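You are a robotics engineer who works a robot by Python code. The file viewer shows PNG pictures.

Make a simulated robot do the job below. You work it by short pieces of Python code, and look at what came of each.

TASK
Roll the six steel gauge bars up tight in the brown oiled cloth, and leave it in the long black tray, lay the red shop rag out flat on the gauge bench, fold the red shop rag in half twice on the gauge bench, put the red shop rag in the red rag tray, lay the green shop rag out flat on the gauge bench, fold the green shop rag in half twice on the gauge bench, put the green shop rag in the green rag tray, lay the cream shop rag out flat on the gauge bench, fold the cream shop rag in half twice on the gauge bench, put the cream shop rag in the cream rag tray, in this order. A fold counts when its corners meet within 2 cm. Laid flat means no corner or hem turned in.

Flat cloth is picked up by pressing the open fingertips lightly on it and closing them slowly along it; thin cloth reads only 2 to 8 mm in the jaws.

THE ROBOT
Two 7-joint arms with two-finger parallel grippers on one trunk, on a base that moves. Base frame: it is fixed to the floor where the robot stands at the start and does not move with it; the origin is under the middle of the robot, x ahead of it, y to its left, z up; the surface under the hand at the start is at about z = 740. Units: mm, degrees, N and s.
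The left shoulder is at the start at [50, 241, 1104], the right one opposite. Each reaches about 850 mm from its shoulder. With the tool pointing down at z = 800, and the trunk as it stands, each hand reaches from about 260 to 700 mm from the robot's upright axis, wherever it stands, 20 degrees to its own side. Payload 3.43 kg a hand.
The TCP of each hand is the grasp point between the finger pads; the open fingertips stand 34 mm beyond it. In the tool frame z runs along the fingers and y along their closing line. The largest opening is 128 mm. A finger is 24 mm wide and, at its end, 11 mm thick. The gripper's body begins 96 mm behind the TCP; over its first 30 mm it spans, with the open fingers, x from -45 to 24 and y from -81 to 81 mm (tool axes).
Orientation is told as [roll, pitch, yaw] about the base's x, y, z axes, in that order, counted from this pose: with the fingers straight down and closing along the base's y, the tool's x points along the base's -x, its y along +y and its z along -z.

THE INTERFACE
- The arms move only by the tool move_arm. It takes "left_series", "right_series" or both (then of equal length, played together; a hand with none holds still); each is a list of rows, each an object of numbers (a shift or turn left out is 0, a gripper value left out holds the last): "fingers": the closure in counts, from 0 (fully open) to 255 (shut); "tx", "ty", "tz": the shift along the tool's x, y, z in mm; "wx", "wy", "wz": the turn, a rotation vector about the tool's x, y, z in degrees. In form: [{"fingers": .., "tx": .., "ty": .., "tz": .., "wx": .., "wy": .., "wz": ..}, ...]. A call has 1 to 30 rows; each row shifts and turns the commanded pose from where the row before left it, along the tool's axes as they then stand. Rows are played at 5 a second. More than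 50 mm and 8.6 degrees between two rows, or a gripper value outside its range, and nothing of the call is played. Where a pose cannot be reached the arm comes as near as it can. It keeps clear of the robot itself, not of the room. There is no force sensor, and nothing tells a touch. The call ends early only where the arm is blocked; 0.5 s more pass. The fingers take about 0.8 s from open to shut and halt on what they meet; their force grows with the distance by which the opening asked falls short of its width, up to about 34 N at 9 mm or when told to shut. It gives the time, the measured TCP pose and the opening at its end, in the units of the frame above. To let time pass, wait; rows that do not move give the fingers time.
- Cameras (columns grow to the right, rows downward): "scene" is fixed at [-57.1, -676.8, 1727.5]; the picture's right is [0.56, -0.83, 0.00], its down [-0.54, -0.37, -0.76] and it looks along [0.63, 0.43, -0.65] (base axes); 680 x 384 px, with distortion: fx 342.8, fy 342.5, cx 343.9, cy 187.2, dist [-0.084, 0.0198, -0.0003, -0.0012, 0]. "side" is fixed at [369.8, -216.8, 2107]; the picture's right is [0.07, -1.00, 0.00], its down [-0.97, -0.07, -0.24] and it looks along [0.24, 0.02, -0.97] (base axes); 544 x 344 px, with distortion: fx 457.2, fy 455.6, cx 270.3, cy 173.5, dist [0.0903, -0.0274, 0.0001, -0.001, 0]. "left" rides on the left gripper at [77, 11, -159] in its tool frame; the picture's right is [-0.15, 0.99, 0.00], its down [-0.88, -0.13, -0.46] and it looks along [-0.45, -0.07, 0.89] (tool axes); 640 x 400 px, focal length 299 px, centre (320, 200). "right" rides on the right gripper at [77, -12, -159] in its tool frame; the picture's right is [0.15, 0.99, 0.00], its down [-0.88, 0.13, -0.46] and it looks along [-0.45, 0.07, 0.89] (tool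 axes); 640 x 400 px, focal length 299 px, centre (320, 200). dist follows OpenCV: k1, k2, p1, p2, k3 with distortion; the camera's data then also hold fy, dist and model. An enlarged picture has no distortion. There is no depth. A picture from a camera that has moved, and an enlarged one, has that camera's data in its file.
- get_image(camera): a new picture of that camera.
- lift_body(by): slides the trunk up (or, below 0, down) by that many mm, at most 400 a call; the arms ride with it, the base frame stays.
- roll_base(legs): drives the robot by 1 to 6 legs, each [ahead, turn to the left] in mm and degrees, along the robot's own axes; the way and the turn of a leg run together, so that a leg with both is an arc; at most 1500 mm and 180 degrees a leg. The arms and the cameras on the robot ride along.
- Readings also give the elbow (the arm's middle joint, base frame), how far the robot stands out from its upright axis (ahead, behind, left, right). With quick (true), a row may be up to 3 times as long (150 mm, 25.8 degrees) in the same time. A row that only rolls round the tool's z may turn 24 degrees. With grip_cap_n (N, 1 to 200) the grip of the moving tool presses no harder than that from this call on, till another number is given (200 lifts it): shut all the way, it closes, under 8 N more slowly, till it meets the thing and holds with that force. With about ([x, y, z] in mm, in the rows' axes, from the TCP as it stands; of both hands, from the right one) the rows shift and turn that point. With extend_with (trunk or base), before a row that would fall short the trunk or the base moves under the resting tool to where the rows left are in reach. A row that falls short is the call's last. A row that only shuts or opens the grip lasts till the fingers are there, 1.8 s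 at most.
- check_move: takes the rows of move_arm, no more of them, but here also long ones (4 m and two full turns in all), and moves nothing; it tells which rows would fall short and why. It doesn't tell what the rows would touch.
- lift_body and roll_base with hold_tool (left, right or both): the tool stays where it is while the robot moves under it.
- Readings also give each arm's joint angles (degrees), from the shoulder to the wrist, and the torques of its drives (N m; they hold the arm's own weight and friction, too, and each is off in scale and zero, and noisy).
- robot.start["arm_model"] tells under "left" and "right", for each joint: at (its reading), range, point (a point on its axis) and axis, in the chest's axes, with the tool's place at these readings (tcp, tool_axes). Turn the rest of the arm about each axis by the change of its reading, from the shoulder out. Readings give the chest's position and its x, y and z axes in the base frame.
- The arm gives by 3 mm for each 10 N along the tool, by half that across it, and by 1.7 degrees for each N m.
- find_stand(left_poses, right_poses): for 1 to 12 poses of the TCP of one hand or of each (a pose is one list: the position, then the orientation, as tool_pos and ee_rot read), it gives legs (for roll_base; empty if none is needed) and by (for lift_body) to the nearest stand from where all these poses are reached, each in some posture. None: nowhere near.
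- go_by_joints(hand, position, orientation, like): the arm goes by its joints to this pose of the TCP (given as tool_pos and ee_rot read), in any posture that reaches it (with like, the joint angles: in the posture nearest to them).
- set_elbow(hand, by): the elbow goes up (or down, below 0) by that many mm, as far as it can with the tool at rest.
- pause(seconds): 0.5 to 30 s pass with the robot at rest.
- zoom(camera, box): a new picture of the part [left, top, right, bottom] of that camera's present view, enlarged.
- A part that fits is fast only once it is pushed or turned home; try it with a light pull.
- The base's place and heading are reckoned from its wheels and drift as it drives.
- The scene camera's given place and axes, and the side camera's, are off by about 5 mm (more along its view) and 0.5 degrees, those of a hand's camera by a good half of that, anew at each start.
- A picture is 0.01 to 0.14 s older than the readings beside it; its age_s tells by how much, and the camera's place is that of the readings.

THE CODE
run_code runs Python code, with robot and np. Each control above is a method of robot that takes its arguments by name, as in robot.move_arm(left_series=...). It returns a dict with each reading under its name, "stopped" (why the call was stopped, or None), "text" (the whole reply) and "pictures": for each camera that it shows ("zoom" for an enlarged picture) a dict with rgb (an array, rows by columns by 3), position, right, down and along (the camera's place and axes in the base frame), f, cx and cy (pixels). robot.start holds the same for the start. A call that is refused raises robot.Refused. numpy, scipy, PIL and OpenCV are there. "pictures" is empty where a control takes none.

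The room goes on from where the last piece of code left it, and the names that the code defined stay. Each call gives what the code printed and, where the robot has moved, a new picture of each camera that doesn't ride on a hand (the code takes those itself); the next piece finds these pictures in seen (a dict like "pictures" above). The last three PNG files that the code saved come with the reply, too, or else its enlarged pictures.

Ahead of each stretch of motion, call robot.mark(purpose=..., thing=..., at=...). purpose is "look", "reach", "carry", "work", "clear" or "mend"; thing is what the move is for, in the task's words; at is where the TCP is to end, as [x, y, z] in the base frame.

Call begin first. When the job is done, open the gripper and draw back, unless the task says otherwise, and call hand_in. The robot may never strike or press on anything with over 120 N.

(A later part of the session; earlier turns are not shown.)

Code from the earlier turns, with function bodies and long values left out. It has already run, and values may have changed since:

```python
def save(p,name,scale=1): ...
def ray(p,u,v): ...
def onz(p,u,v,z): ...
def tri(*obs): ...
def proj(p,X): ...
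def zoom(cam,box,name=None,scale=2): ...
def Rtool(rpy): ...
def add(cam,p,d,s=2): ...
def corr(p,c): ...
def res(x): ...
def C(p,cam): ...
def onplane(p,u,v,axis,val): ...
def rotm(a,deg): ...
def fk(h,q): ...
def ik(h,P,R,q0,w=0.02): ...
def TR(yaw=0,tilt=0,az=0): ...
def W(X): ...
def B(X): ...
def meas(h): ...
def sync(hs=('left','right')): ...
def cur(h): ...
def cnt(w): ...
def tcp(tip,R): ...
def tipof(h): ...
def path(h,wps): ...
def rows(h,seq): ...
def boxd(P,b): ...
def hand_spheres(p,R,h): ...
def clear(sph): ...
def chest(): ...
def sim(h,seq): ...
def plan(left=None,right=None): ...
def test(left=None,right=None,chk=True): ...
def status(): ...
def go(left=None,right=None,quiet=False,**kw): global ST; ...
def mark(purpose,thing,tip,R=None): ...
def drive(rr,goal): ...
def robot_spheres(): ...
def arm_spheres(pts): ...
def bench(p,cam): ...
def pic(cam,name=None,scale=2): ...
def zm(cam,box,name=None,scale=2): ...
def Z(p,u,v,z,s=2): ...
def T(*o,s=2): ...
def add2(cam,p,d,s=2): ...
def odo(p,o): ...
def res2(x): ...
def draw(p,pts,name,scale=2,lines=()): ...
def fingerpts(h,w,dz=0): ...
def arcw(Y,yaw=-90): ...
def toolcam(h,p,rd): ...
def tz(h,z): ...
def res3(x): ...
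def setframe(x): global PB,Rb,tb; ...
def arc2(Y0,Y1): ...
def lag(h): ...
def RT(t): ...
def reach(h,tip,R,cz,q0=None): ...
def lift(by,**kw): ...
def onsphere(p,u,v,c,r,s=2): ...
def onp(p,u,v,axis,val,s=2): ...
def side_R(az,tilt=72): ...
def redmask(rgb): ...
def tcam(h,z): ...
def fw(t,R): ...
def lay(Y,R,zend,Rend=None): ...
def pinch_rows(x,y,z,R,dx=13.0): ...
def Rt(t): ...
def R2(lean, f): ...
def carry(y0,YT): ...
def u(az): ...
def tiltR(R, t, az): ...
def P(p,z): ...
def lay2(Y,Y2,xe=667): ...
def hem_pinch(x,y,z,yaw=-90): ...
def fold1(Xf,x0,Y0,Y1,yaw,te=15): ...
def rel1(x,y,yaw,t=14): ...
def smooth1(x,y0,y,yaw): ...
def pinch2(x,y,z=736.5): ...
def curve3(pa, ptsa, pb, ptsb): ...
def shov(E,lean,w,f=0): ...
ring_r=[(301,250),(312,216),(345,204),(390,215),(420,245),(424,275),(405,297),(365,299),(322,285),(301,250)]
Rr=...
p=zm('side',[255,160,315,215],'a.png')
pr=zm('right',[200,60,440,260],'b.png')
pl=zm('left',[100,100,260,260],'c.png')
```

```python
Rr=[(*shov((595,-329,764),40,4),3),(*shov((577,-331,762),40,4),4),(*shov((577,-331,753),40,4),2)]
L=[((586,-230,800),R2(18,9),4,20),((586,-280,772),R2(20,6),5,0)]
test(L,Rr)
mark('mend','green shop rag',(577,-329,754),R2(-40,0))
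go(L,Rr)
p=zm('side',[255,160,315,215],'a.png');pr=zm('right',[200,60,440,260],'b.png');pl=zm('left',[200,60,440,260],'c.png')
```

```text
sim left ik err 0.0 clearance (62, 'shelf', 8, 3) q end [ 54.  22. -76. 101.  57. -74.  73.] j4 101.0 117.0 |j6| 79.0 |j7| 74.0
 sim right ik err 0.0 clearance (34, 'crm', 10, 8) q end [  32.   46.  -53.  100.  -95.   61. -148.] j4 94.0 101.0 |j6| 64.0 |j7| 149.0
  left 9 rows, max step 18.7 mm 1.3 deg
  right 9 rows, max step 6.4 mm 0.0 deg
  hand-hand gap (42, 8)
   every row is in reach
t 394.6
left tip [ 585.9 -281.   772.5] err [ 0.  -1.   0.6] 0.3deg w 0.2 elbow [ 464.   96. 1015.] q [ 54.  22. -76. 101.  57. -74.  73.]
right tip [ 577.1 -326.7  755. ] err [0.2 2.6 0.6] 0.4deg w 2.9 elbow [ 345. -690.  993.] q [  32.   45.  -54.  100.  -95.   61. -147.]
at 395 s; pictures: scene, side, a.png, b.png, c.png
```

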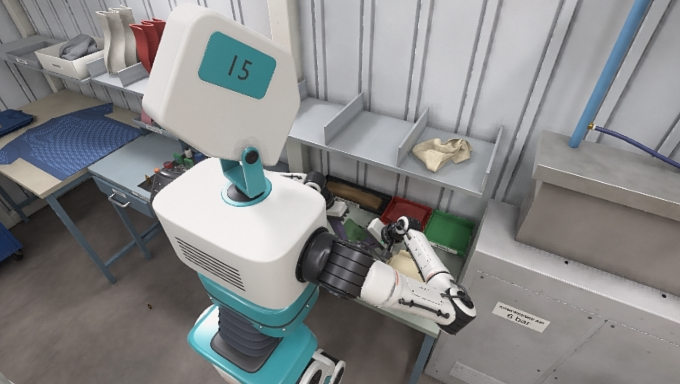

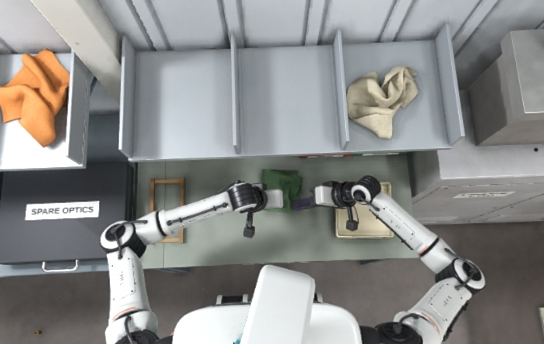

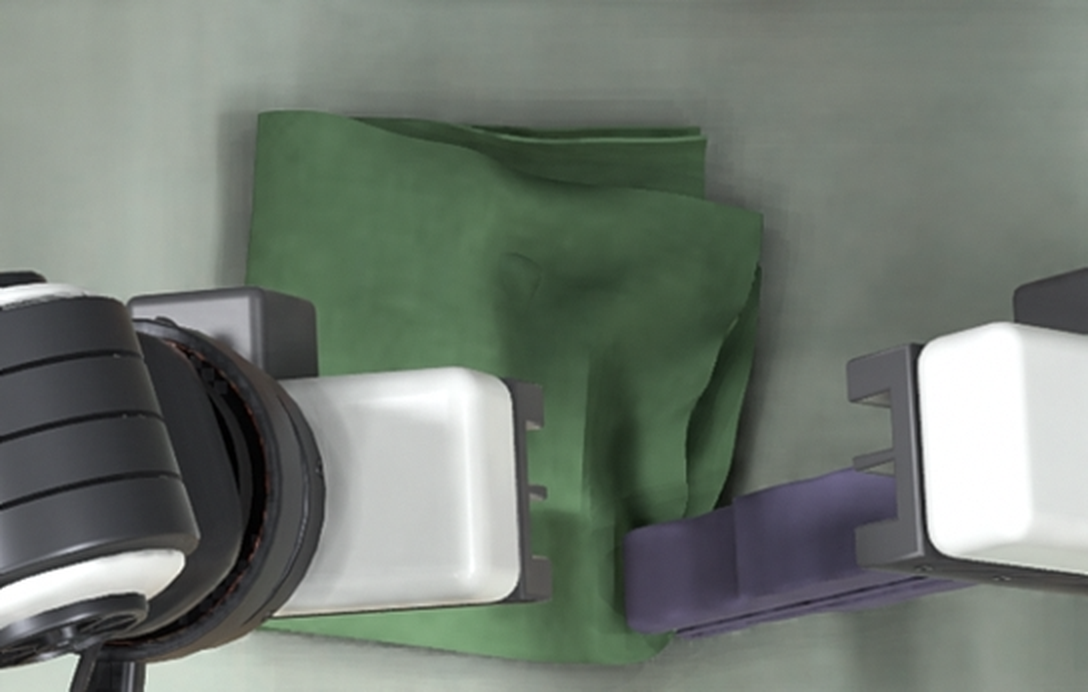

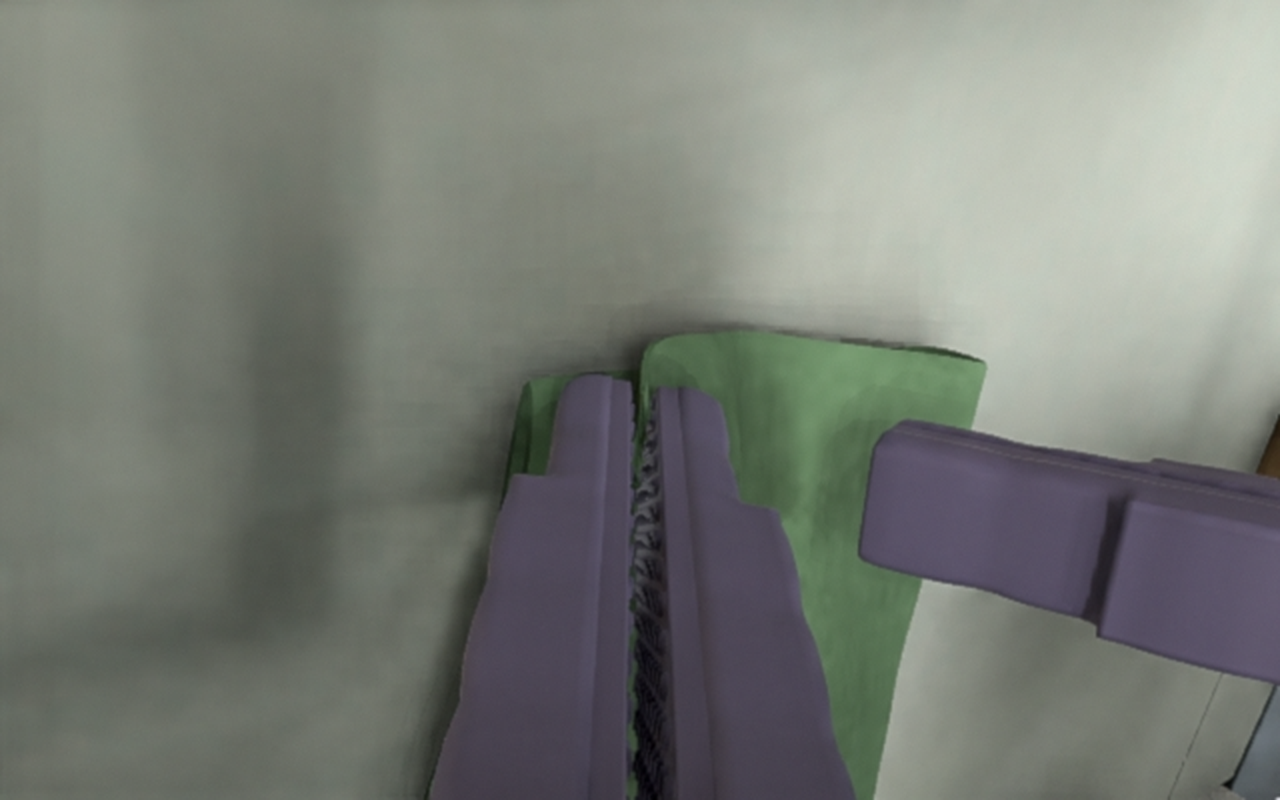

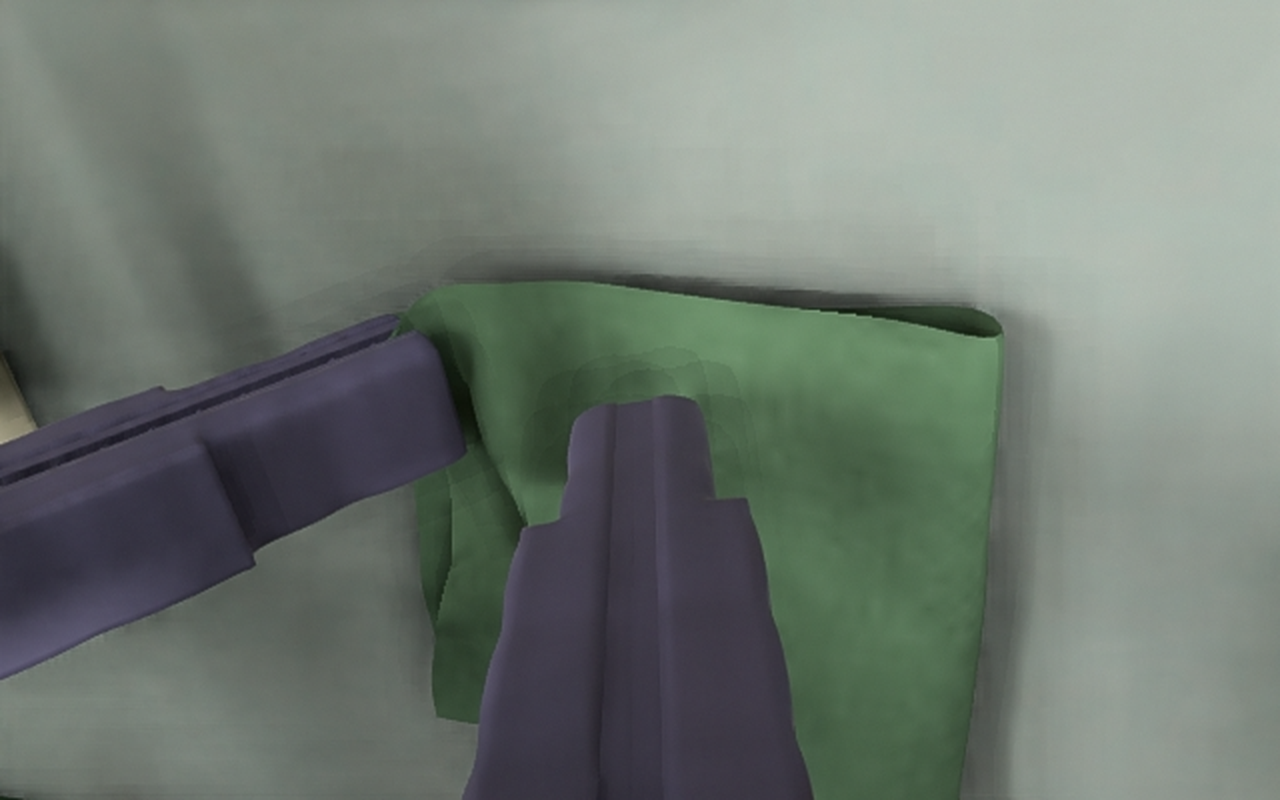

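```python
L=[((583,-288,760),R2(20,4),2),((582,-289,745.5),R2(20,4),3)]
Rr=[(*shov((581,-331,753),40,4),3)]
test(L,Rr,chk=False)
go(L,Rr)
Rr=[(None,None,1,14),(*shov((583,-332,753),43,14),2),(*shov((620,-329,754),48,14),5),(*shov((660,-328,755),48,14),5)]
test(None,Rr)
go(None,Rr)
p=zm('side',[255,160,315,215],'a.png');pr=zm('right',[200,60,440,260],'b.png');pl=zm('left',[200,100,400,260],'c.png')
```

```text
sim left ik err 0.0 clearance (71, 'shelf', 8, 0) q end [ 52.  20. -77.  96.  57. -72.  72.] j4 96.0 100.0 |j6| 74.0 |j7| 73.0
 sim right ik err 0.0 clearance (34, 'crm', 10, 0) q end [  32.   45.  -54.   99.  -95.   61. -148.] j4 99.0 100.0 |j6| 61.0 |j7| 148.0
  left 5 rows, max step 7.6 mm 1.0 deg
  right 5 rows, max step 1.7 mm 0.0 deg
  hand-hand gap (32, 2)
t 395.8
left tip [ 581.2 -288.8  747.6] err [-0.9  0.1  2.2] 0.3deg w 0.2 elbow [456.  86. 999.] q [ 52.  19. -77.  96.  56. -72.  72.]
right tip [ 580.9 -327.7  755. ] err [-0.1  1.7  0.7] 0.4deg w 2.9 elbow [ 349. -690.  994.] q [  32.   45.  -54.   99.  -95.   61. -148.]
 sim right ik err 0.0 clearance (18, 'crm', 10, 7) q end [  38.   35.  -50.   76.  -84.   66. -165.] j4 76.0 99.0 |j6| 66.0 |j7| 165.0
  right 13 rows, max step 9.8 mm 1.5 deg
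  hand-hand gap (33, 0)
   every row is in reach
t 399.4
left tip [ 581.  -288.7  747.8] err [-1.1  0.1  2.4] 0.4deg w 0.2 elbow [456.  86. 999.] q [ 52.  19. -77.  96.  56. -72.  72.]
right tip [ 660.1 -320.8  762.3] err [0.1 2.3 1.9] 0.5deg w 13.7 elbow [ 389. -649.  983.] q [  38.   35.  -50.   76.  -83.   66. -165.]
at 399 s; pictures: scene, side, a.png, b.png, c.png
```

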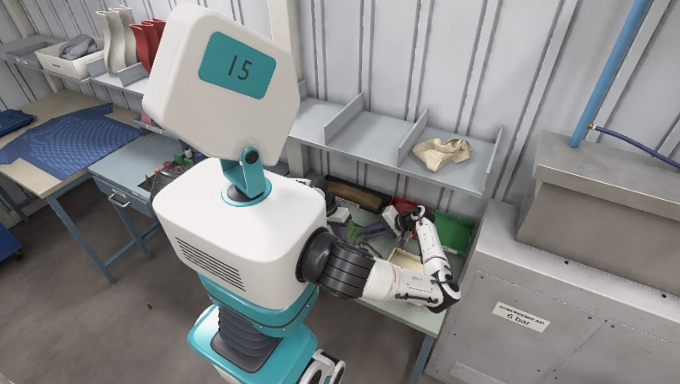

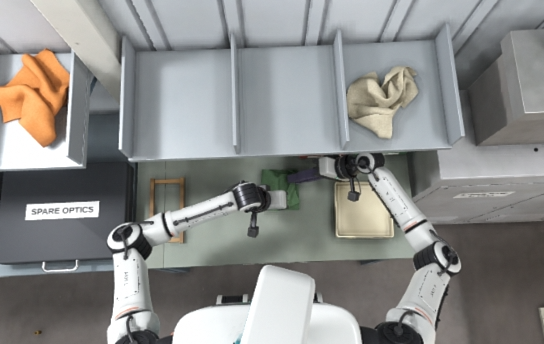

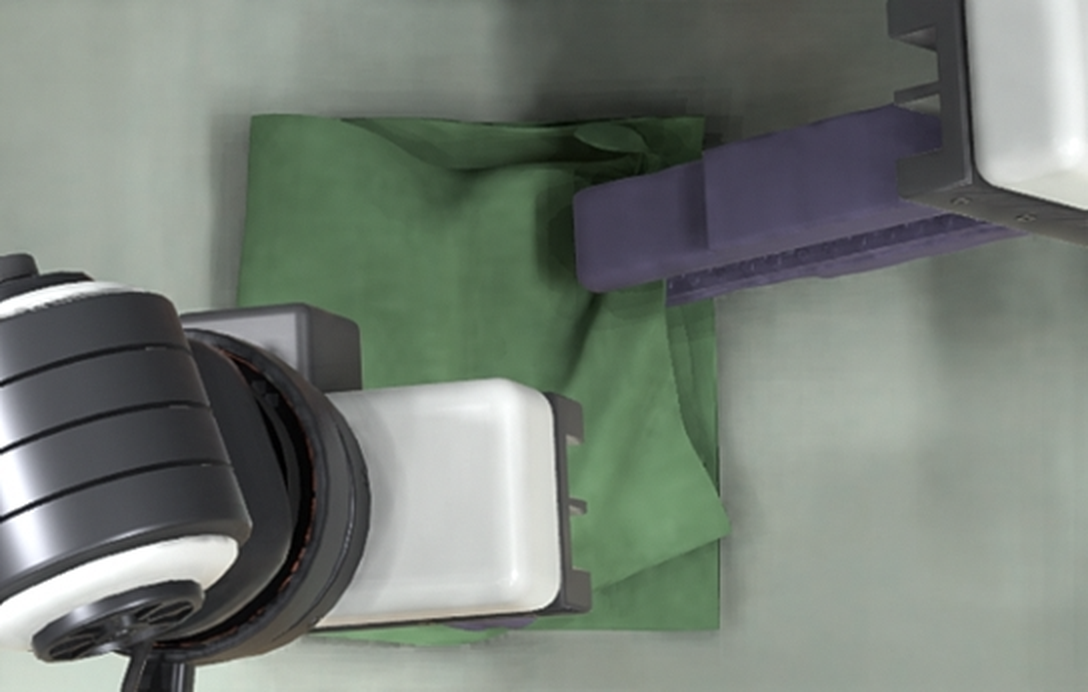

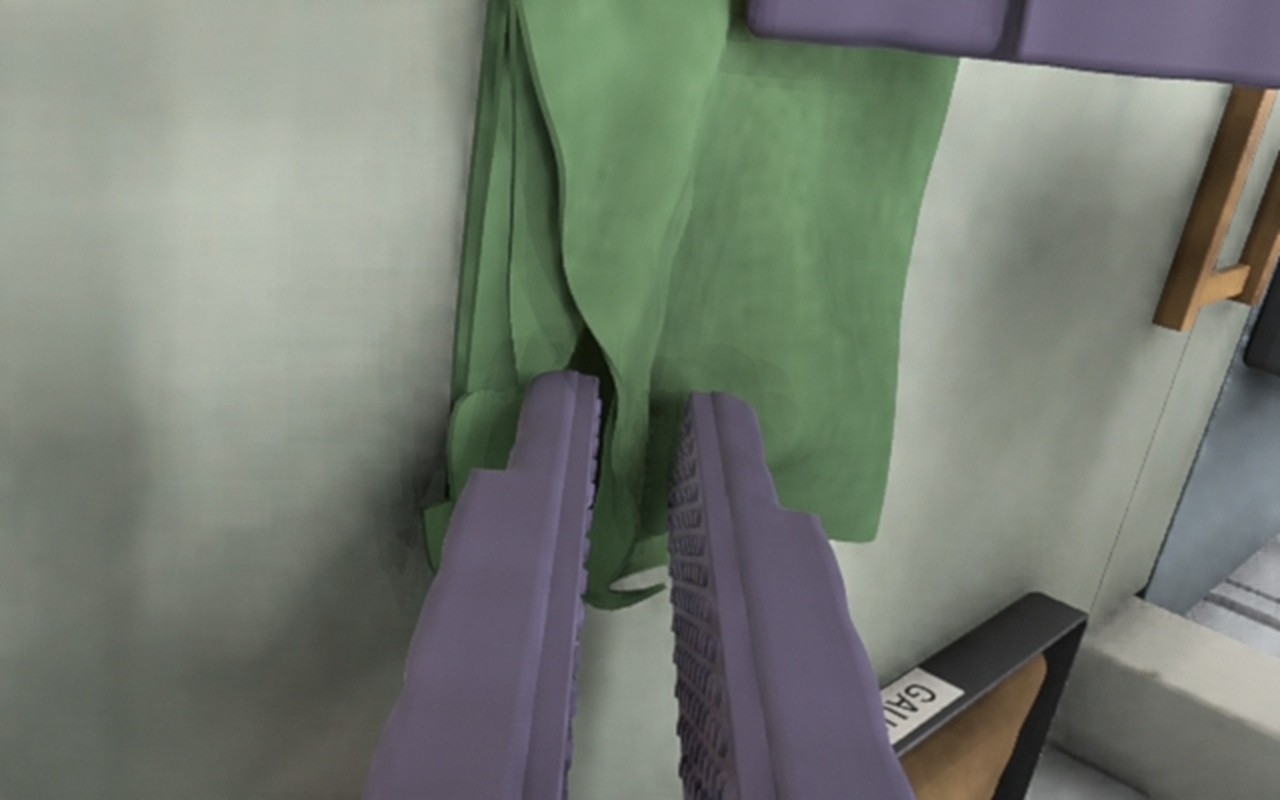

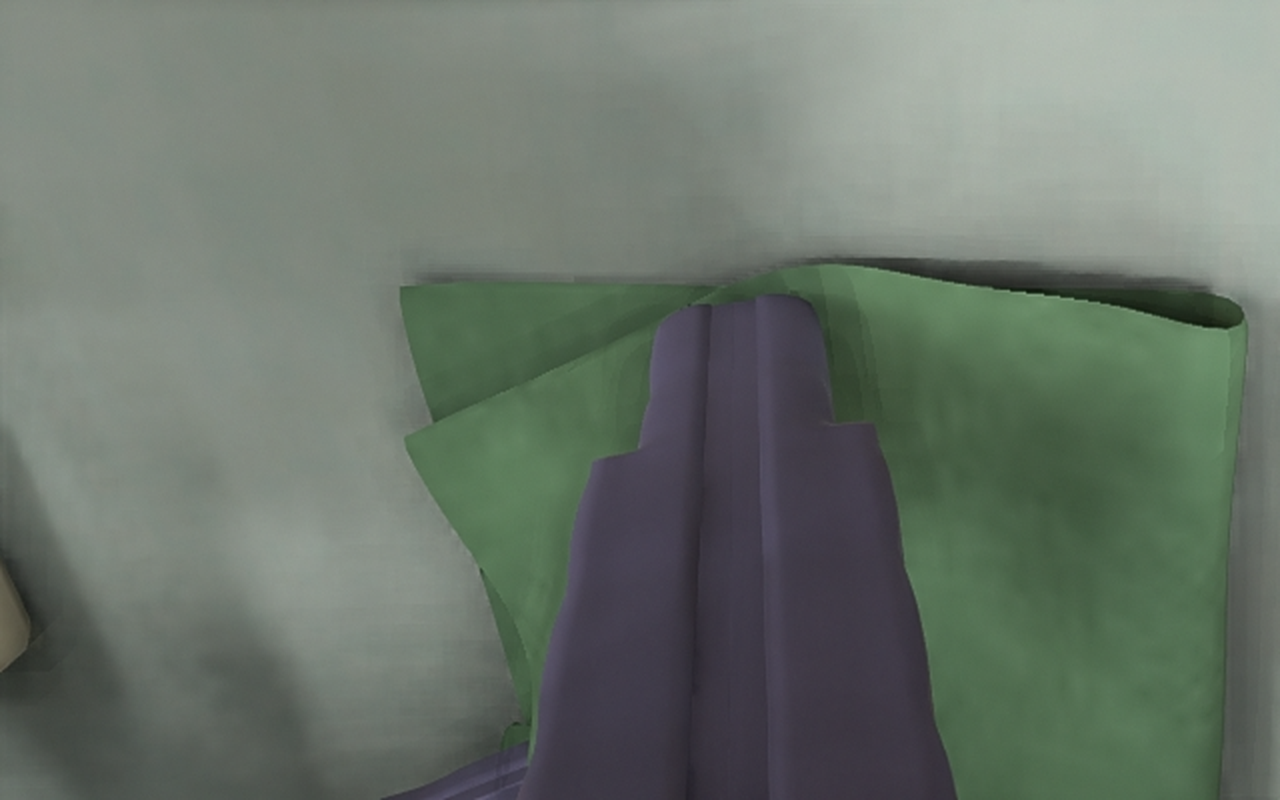

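```python
Rr=[(*shov((658,-338,757),46,30),2,36),(*shov((650,-370,768),42,50),3,50),(*shov((635,-385,790),38,50),2)]
test(None,Rr)
go(None,Rr)
p=zm('side',[255,160,315,215],'a.png');pr=zm('right',[260,80,460,260],'b.png');sc=zm('scene',[335,212,385,252],'c.png')
```

```text
sim right ik err 0.0 clearance (25, 'crm', 12, 0) q end [  42.   45.  -51.   92.  -89.   71. -150.] j4 77.0 92.0 |j6| 71.0 |j7| 164.0
  right 7 rows, max step 16.3 mm 2.0 deg
  hand-hand gap (66, 0)
   every row is in reach
t 401.1
left tip [ 581.1 -288.5  747.7] err [-1.1  0.3  2.3] 0.4deg w 0.2 elbow [456.  86. 999.] q [ 52.  19. -77.  96.  56. -72.  72.]
right tip [ 633.5 -363.5  806.5] err [-1.8  1.8  1.1] 0.5deg w 49.8 elbow [ 378. -695. 1018.] q [  42.   45.  -52.   93.  -90.   70. -149.]
at 401 s; pictures: scene, side, a.png, b.png, c.png
```

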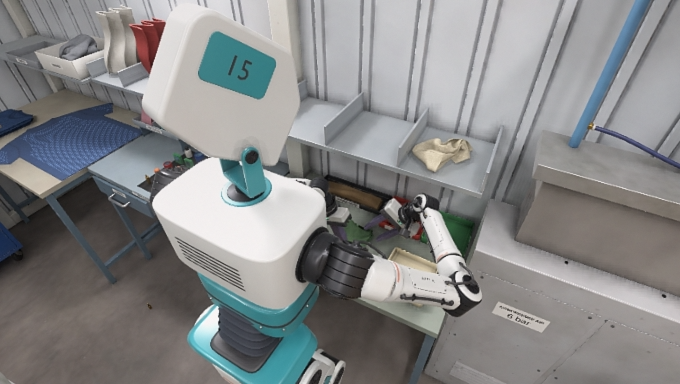

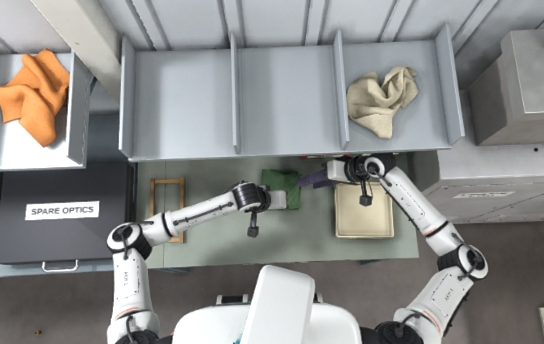

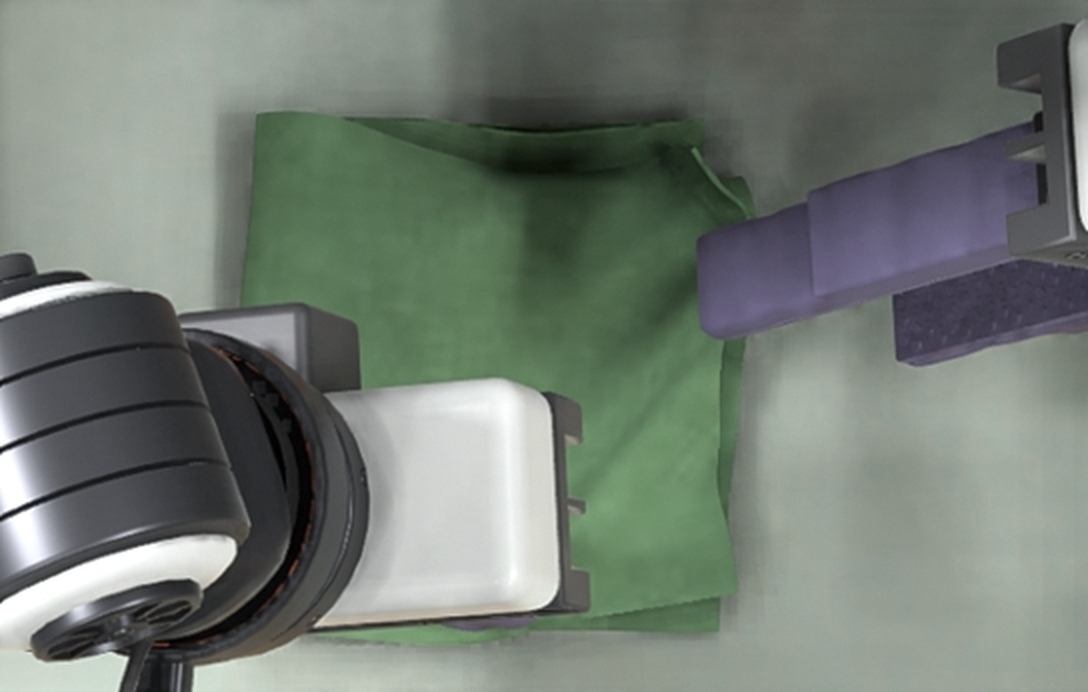

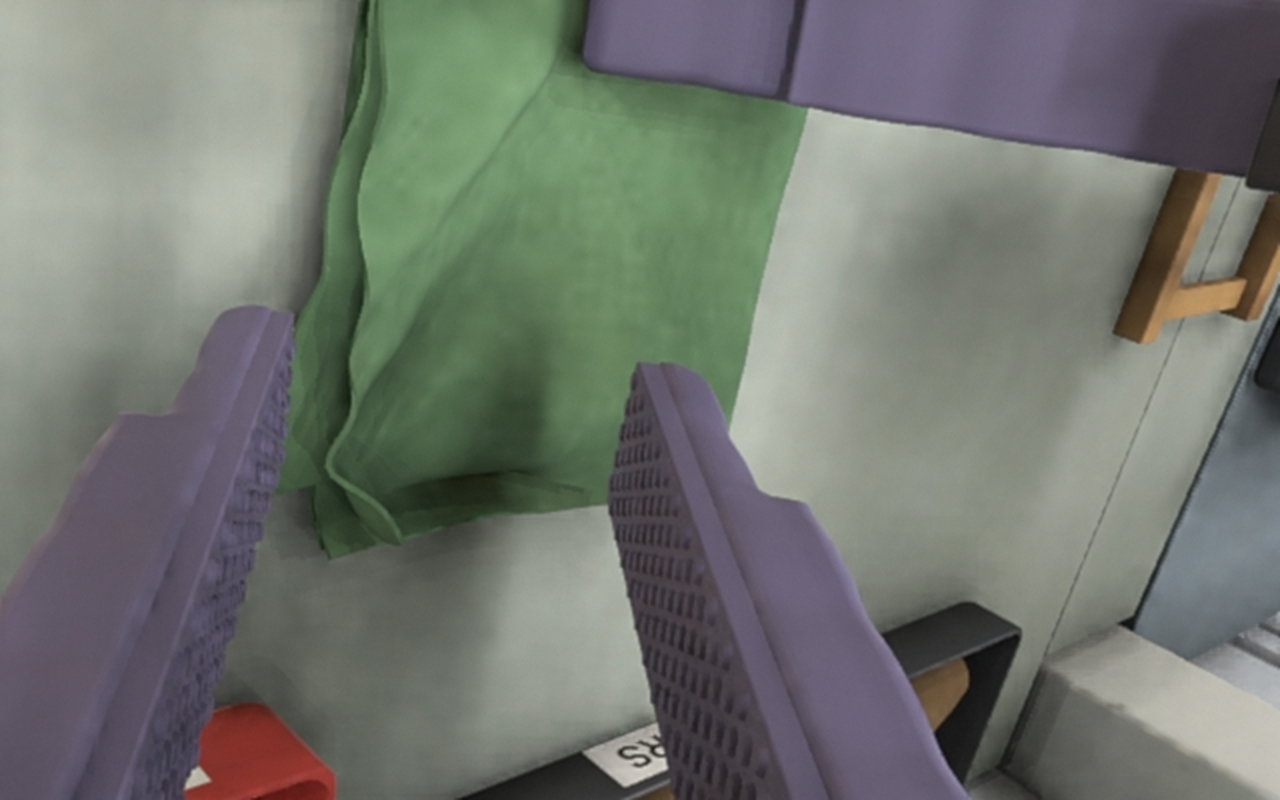

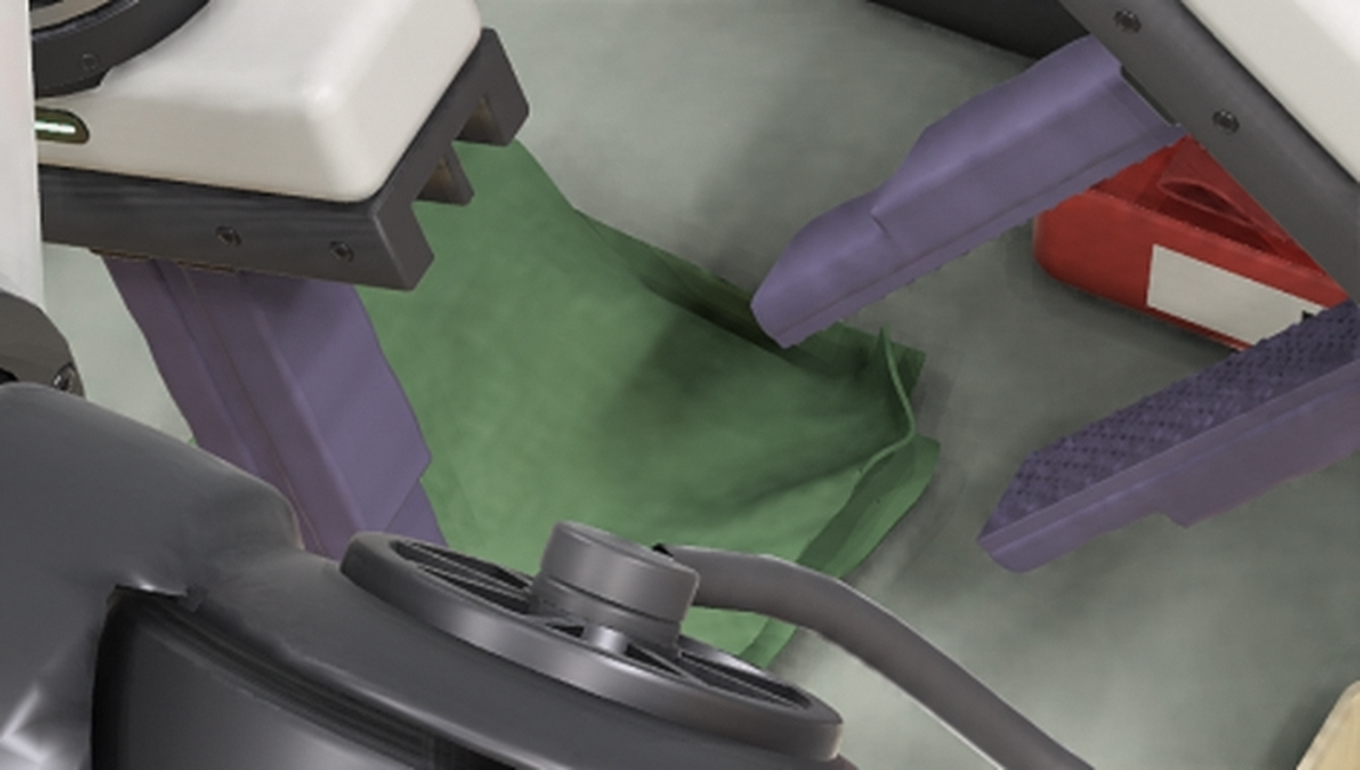

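```python
mark('look','green shop rag',(635,-365,805),R2(-38,0))
go(None,[(None,None,1,96)])
pr=zm('right',[270,160,390,240],'b.png');p=zm('side',[280,162,315,190],'a.png');pl=zm('left',[240,150,360,270],'c.png')
```

```text
t 402.1
left tip [ 581.1 -288.6  747.7] err [-1.1  0.2  2.3] 0.4deg w 0.2 elbow [456.  86. 999.] q [ 52.  19. -77.  96.  56. -72.  72.]
right tip [ 633.3 -362.4  806.7] err [-1.8  2.9  1.3] 0.2deg w 95.7 elbow [ 378. -691. 1020.] q [  42.   45.  -52.   93.  -89.   70. -149.]
at 402 s; pictures: scene, side, b.png, a.png, c.png
```

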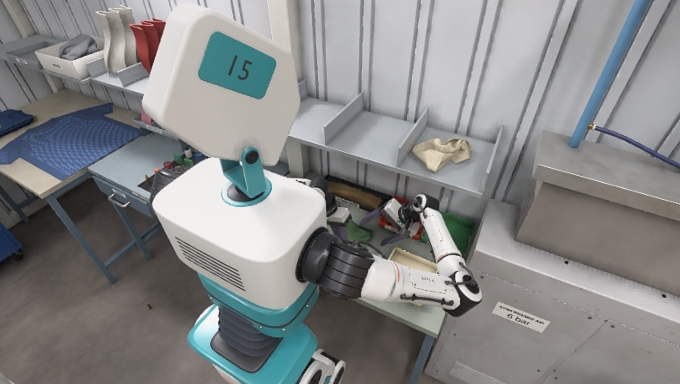

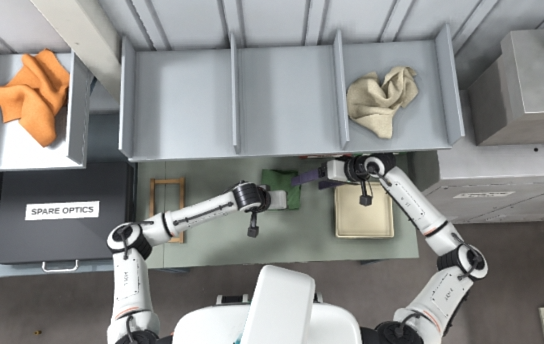

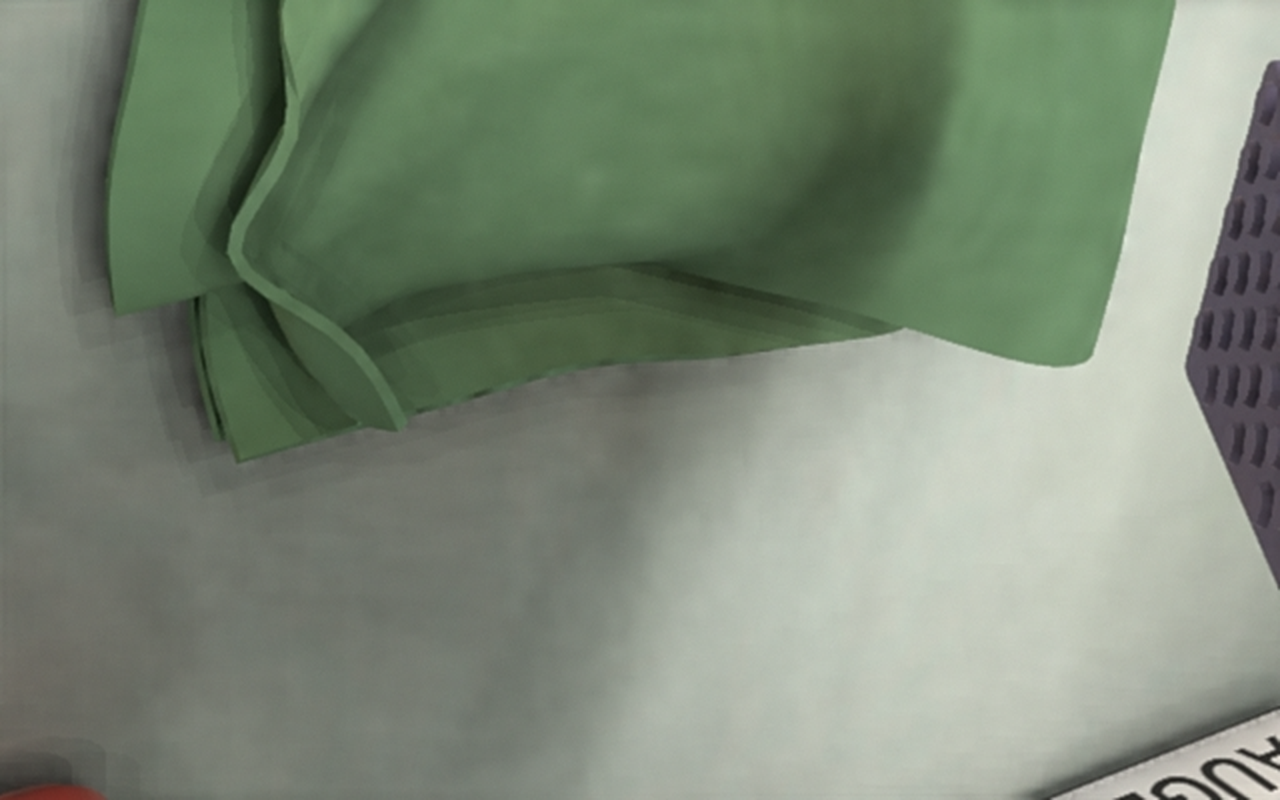

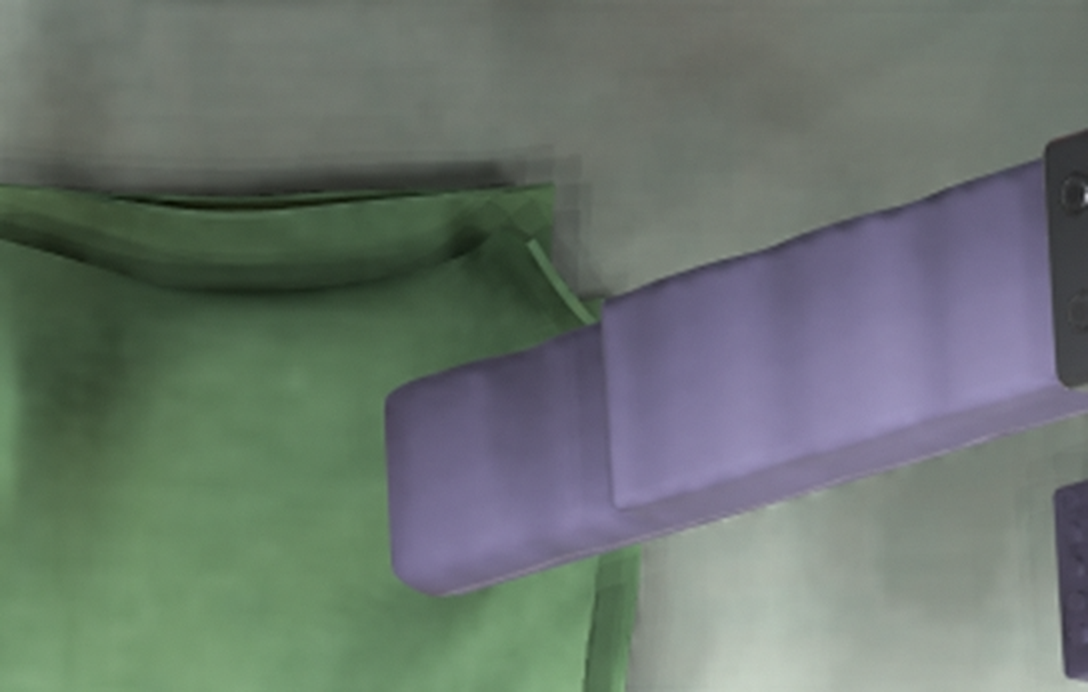

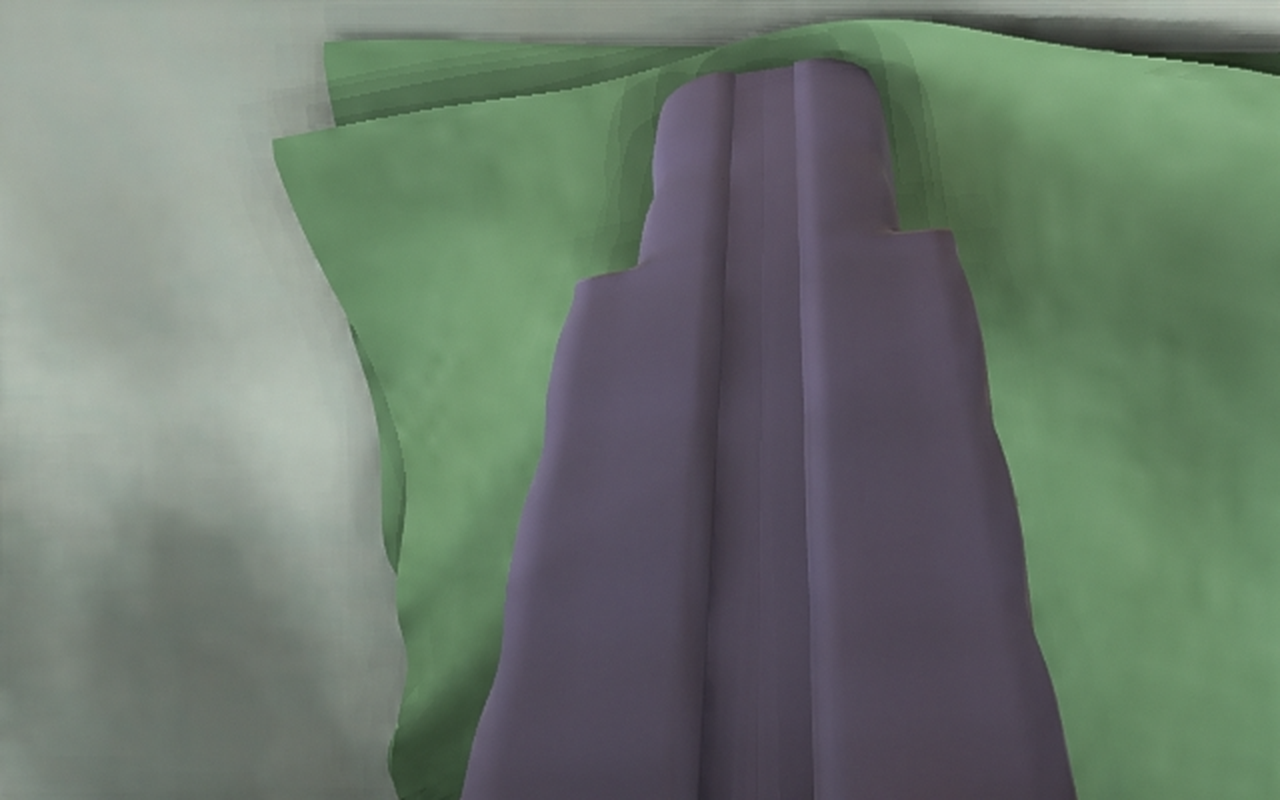

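```python
pr2=zm('right',[260,60,460,240],'a.png')
print('3rd end',T((p,600,299),(pr,195,298)),Z(pr,117,313,746),'2nd',T((p,553,185),(pr,238,460)),'4th',T((p,532,241),(pr,402,430)))
def shov(E,lean,w,f=0,az=90):
    R=fw(f,TR(az-90,lean,az));c=R[:,1]*np.sign(R[2,1]);return (np.array(E,float)+c*w/2,R)
L=[((583,-292,762),R2(22,8),2),((597,-330,764),R2(26,15),3),((597,-331,748.5),R2(26,15),3)]
Rr=[(*shov((640,-385,760),33,90),4,90),(*shov((641,-368,744),30,90),4),(*shov((641,-348,743),30,90),3),(*shov((641,-345,751),42,90),2),(*shov((643,-323,755),56,90,az=84),4),(*shov((682,-320,755.5),56,90,az=84),5)]
test(L,Rr)
```

```text
3rd end (array([ 678.1, -350.9,  751.8]), array([1.4, 1.4])) [ 680.1 -354.9  746. ] 2nd (array([ 693.3, -346. ,  754.5]), array([0.4, 0.4])) 4th (array([ 681.7, -341.9,  772.5]), array([0.3, 0.3]))
 sim left ik err 0.0 clearance (82, 'bench', 13, 7) q end [ 49.  18. -79.  99.  43. -63.  75.] j4 99.0 102.0 |j6| 71.0 |j7| 76.0
 sim right ik err 0.0 clearance (30, 'crm', 10, 16) q end [  37.   33.  -46.   76.  -80.   61. -163.] j4 76.0 92.0 |j6| 71.0 |j7| 163.0
  left 22 rows, max step 17.7 mm 2.7 deg
  right 22 rows, max step 10.5 mm 6.0 deg
  hand-hand gap (37, 9)
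   every row is in reach
at 402 s; pictures: scene, side, a.png
```

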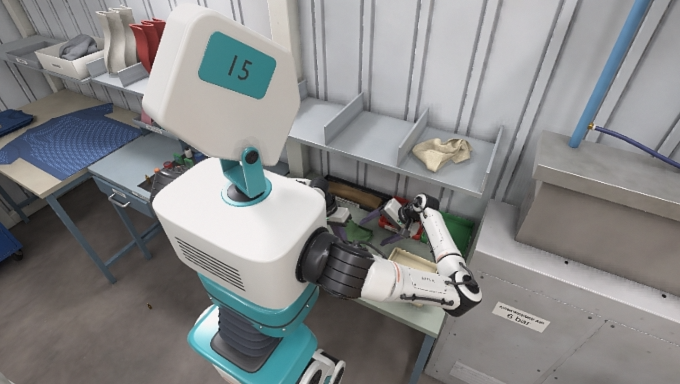

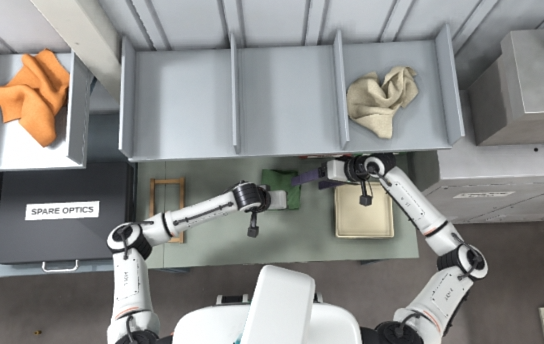

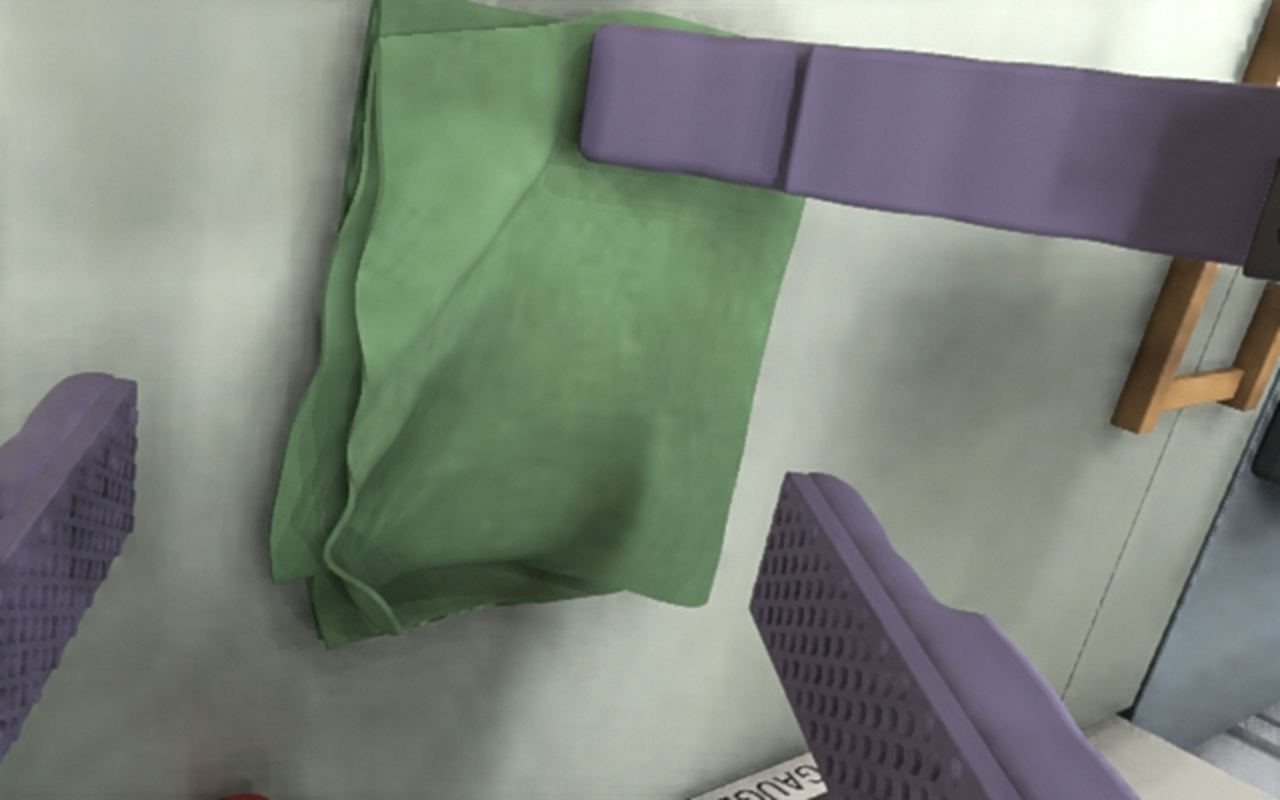

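```python
p2=zm('side',[272,170,312,215],'a.png');pr3=zm('right',[285,60,355,150],'b.png');pr4=zm('right',[285,160,345,215],'c.png')
h3=[Z(pr2,*q,748) for q in[(380,40),(375,100),(360,175),(340,240),(325,310),(320,365),(295,420),(277,490),(271,550),(273,583)]]
print(np.round(h3,1),np.linalg.norm(np.diff(h3,axis=0),axis=1).sum())
curve3(pr2,[(383,150),(368,215),(357,290),(366,360),(350,445),(352,500),(328,555),(345,578),(380,600),(400,632)],sc,[(745,660),(800,565),(835,520),(860,470),(890,452),(912,432),(905,395),(888,360),(884,328)])
```

```text
[[ 576.5 -344.7  748. ]
 [ 586.2 -344.4  748. ]
 [ 599.  -345.9  748. ]
 [ 610.4 -348.7  748. ]
 [ 623.2 -350.5  748. ]
 [ 633.8 -350.4  748. ]
 [ 644.3 -354.8  748. ]
 [ 658.3 -357.5  748. ]
 [ 671.2 -357.6  748. ]
 [ 678.7 -356.5  748. ]] 103.97377436506768
(383, 150) [ 591.5 -356.1  771.2] [2. 2.]
(368, 215) [ 603.8 -349.9  757.4] [0. 0.]
(357, 290) [ 617.7 -348.6  754.7] [0. 0.]
(366, 360) [ 627.7 -351.3  763.4] [0. 0.]
(350, 445) [ 644.6 -351.3  761.7] [0.1 0.1]
(352, 500) [ 651.5 -355.7  770.2] [0. 0.]
(328, 555) [ 664.8 -356.   765. ] [0. 0.]
(345, 578) [ 669.5 -352.6  766.6] [0. 0.]
(380, 600) [ 673.1 -347.1  771.2] [0. 0.]
(400, 632) [ 679.8 -342.8  773. ] [0.3 0.3]
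at 402 s; pictures: a.png, b.png, c.png
```

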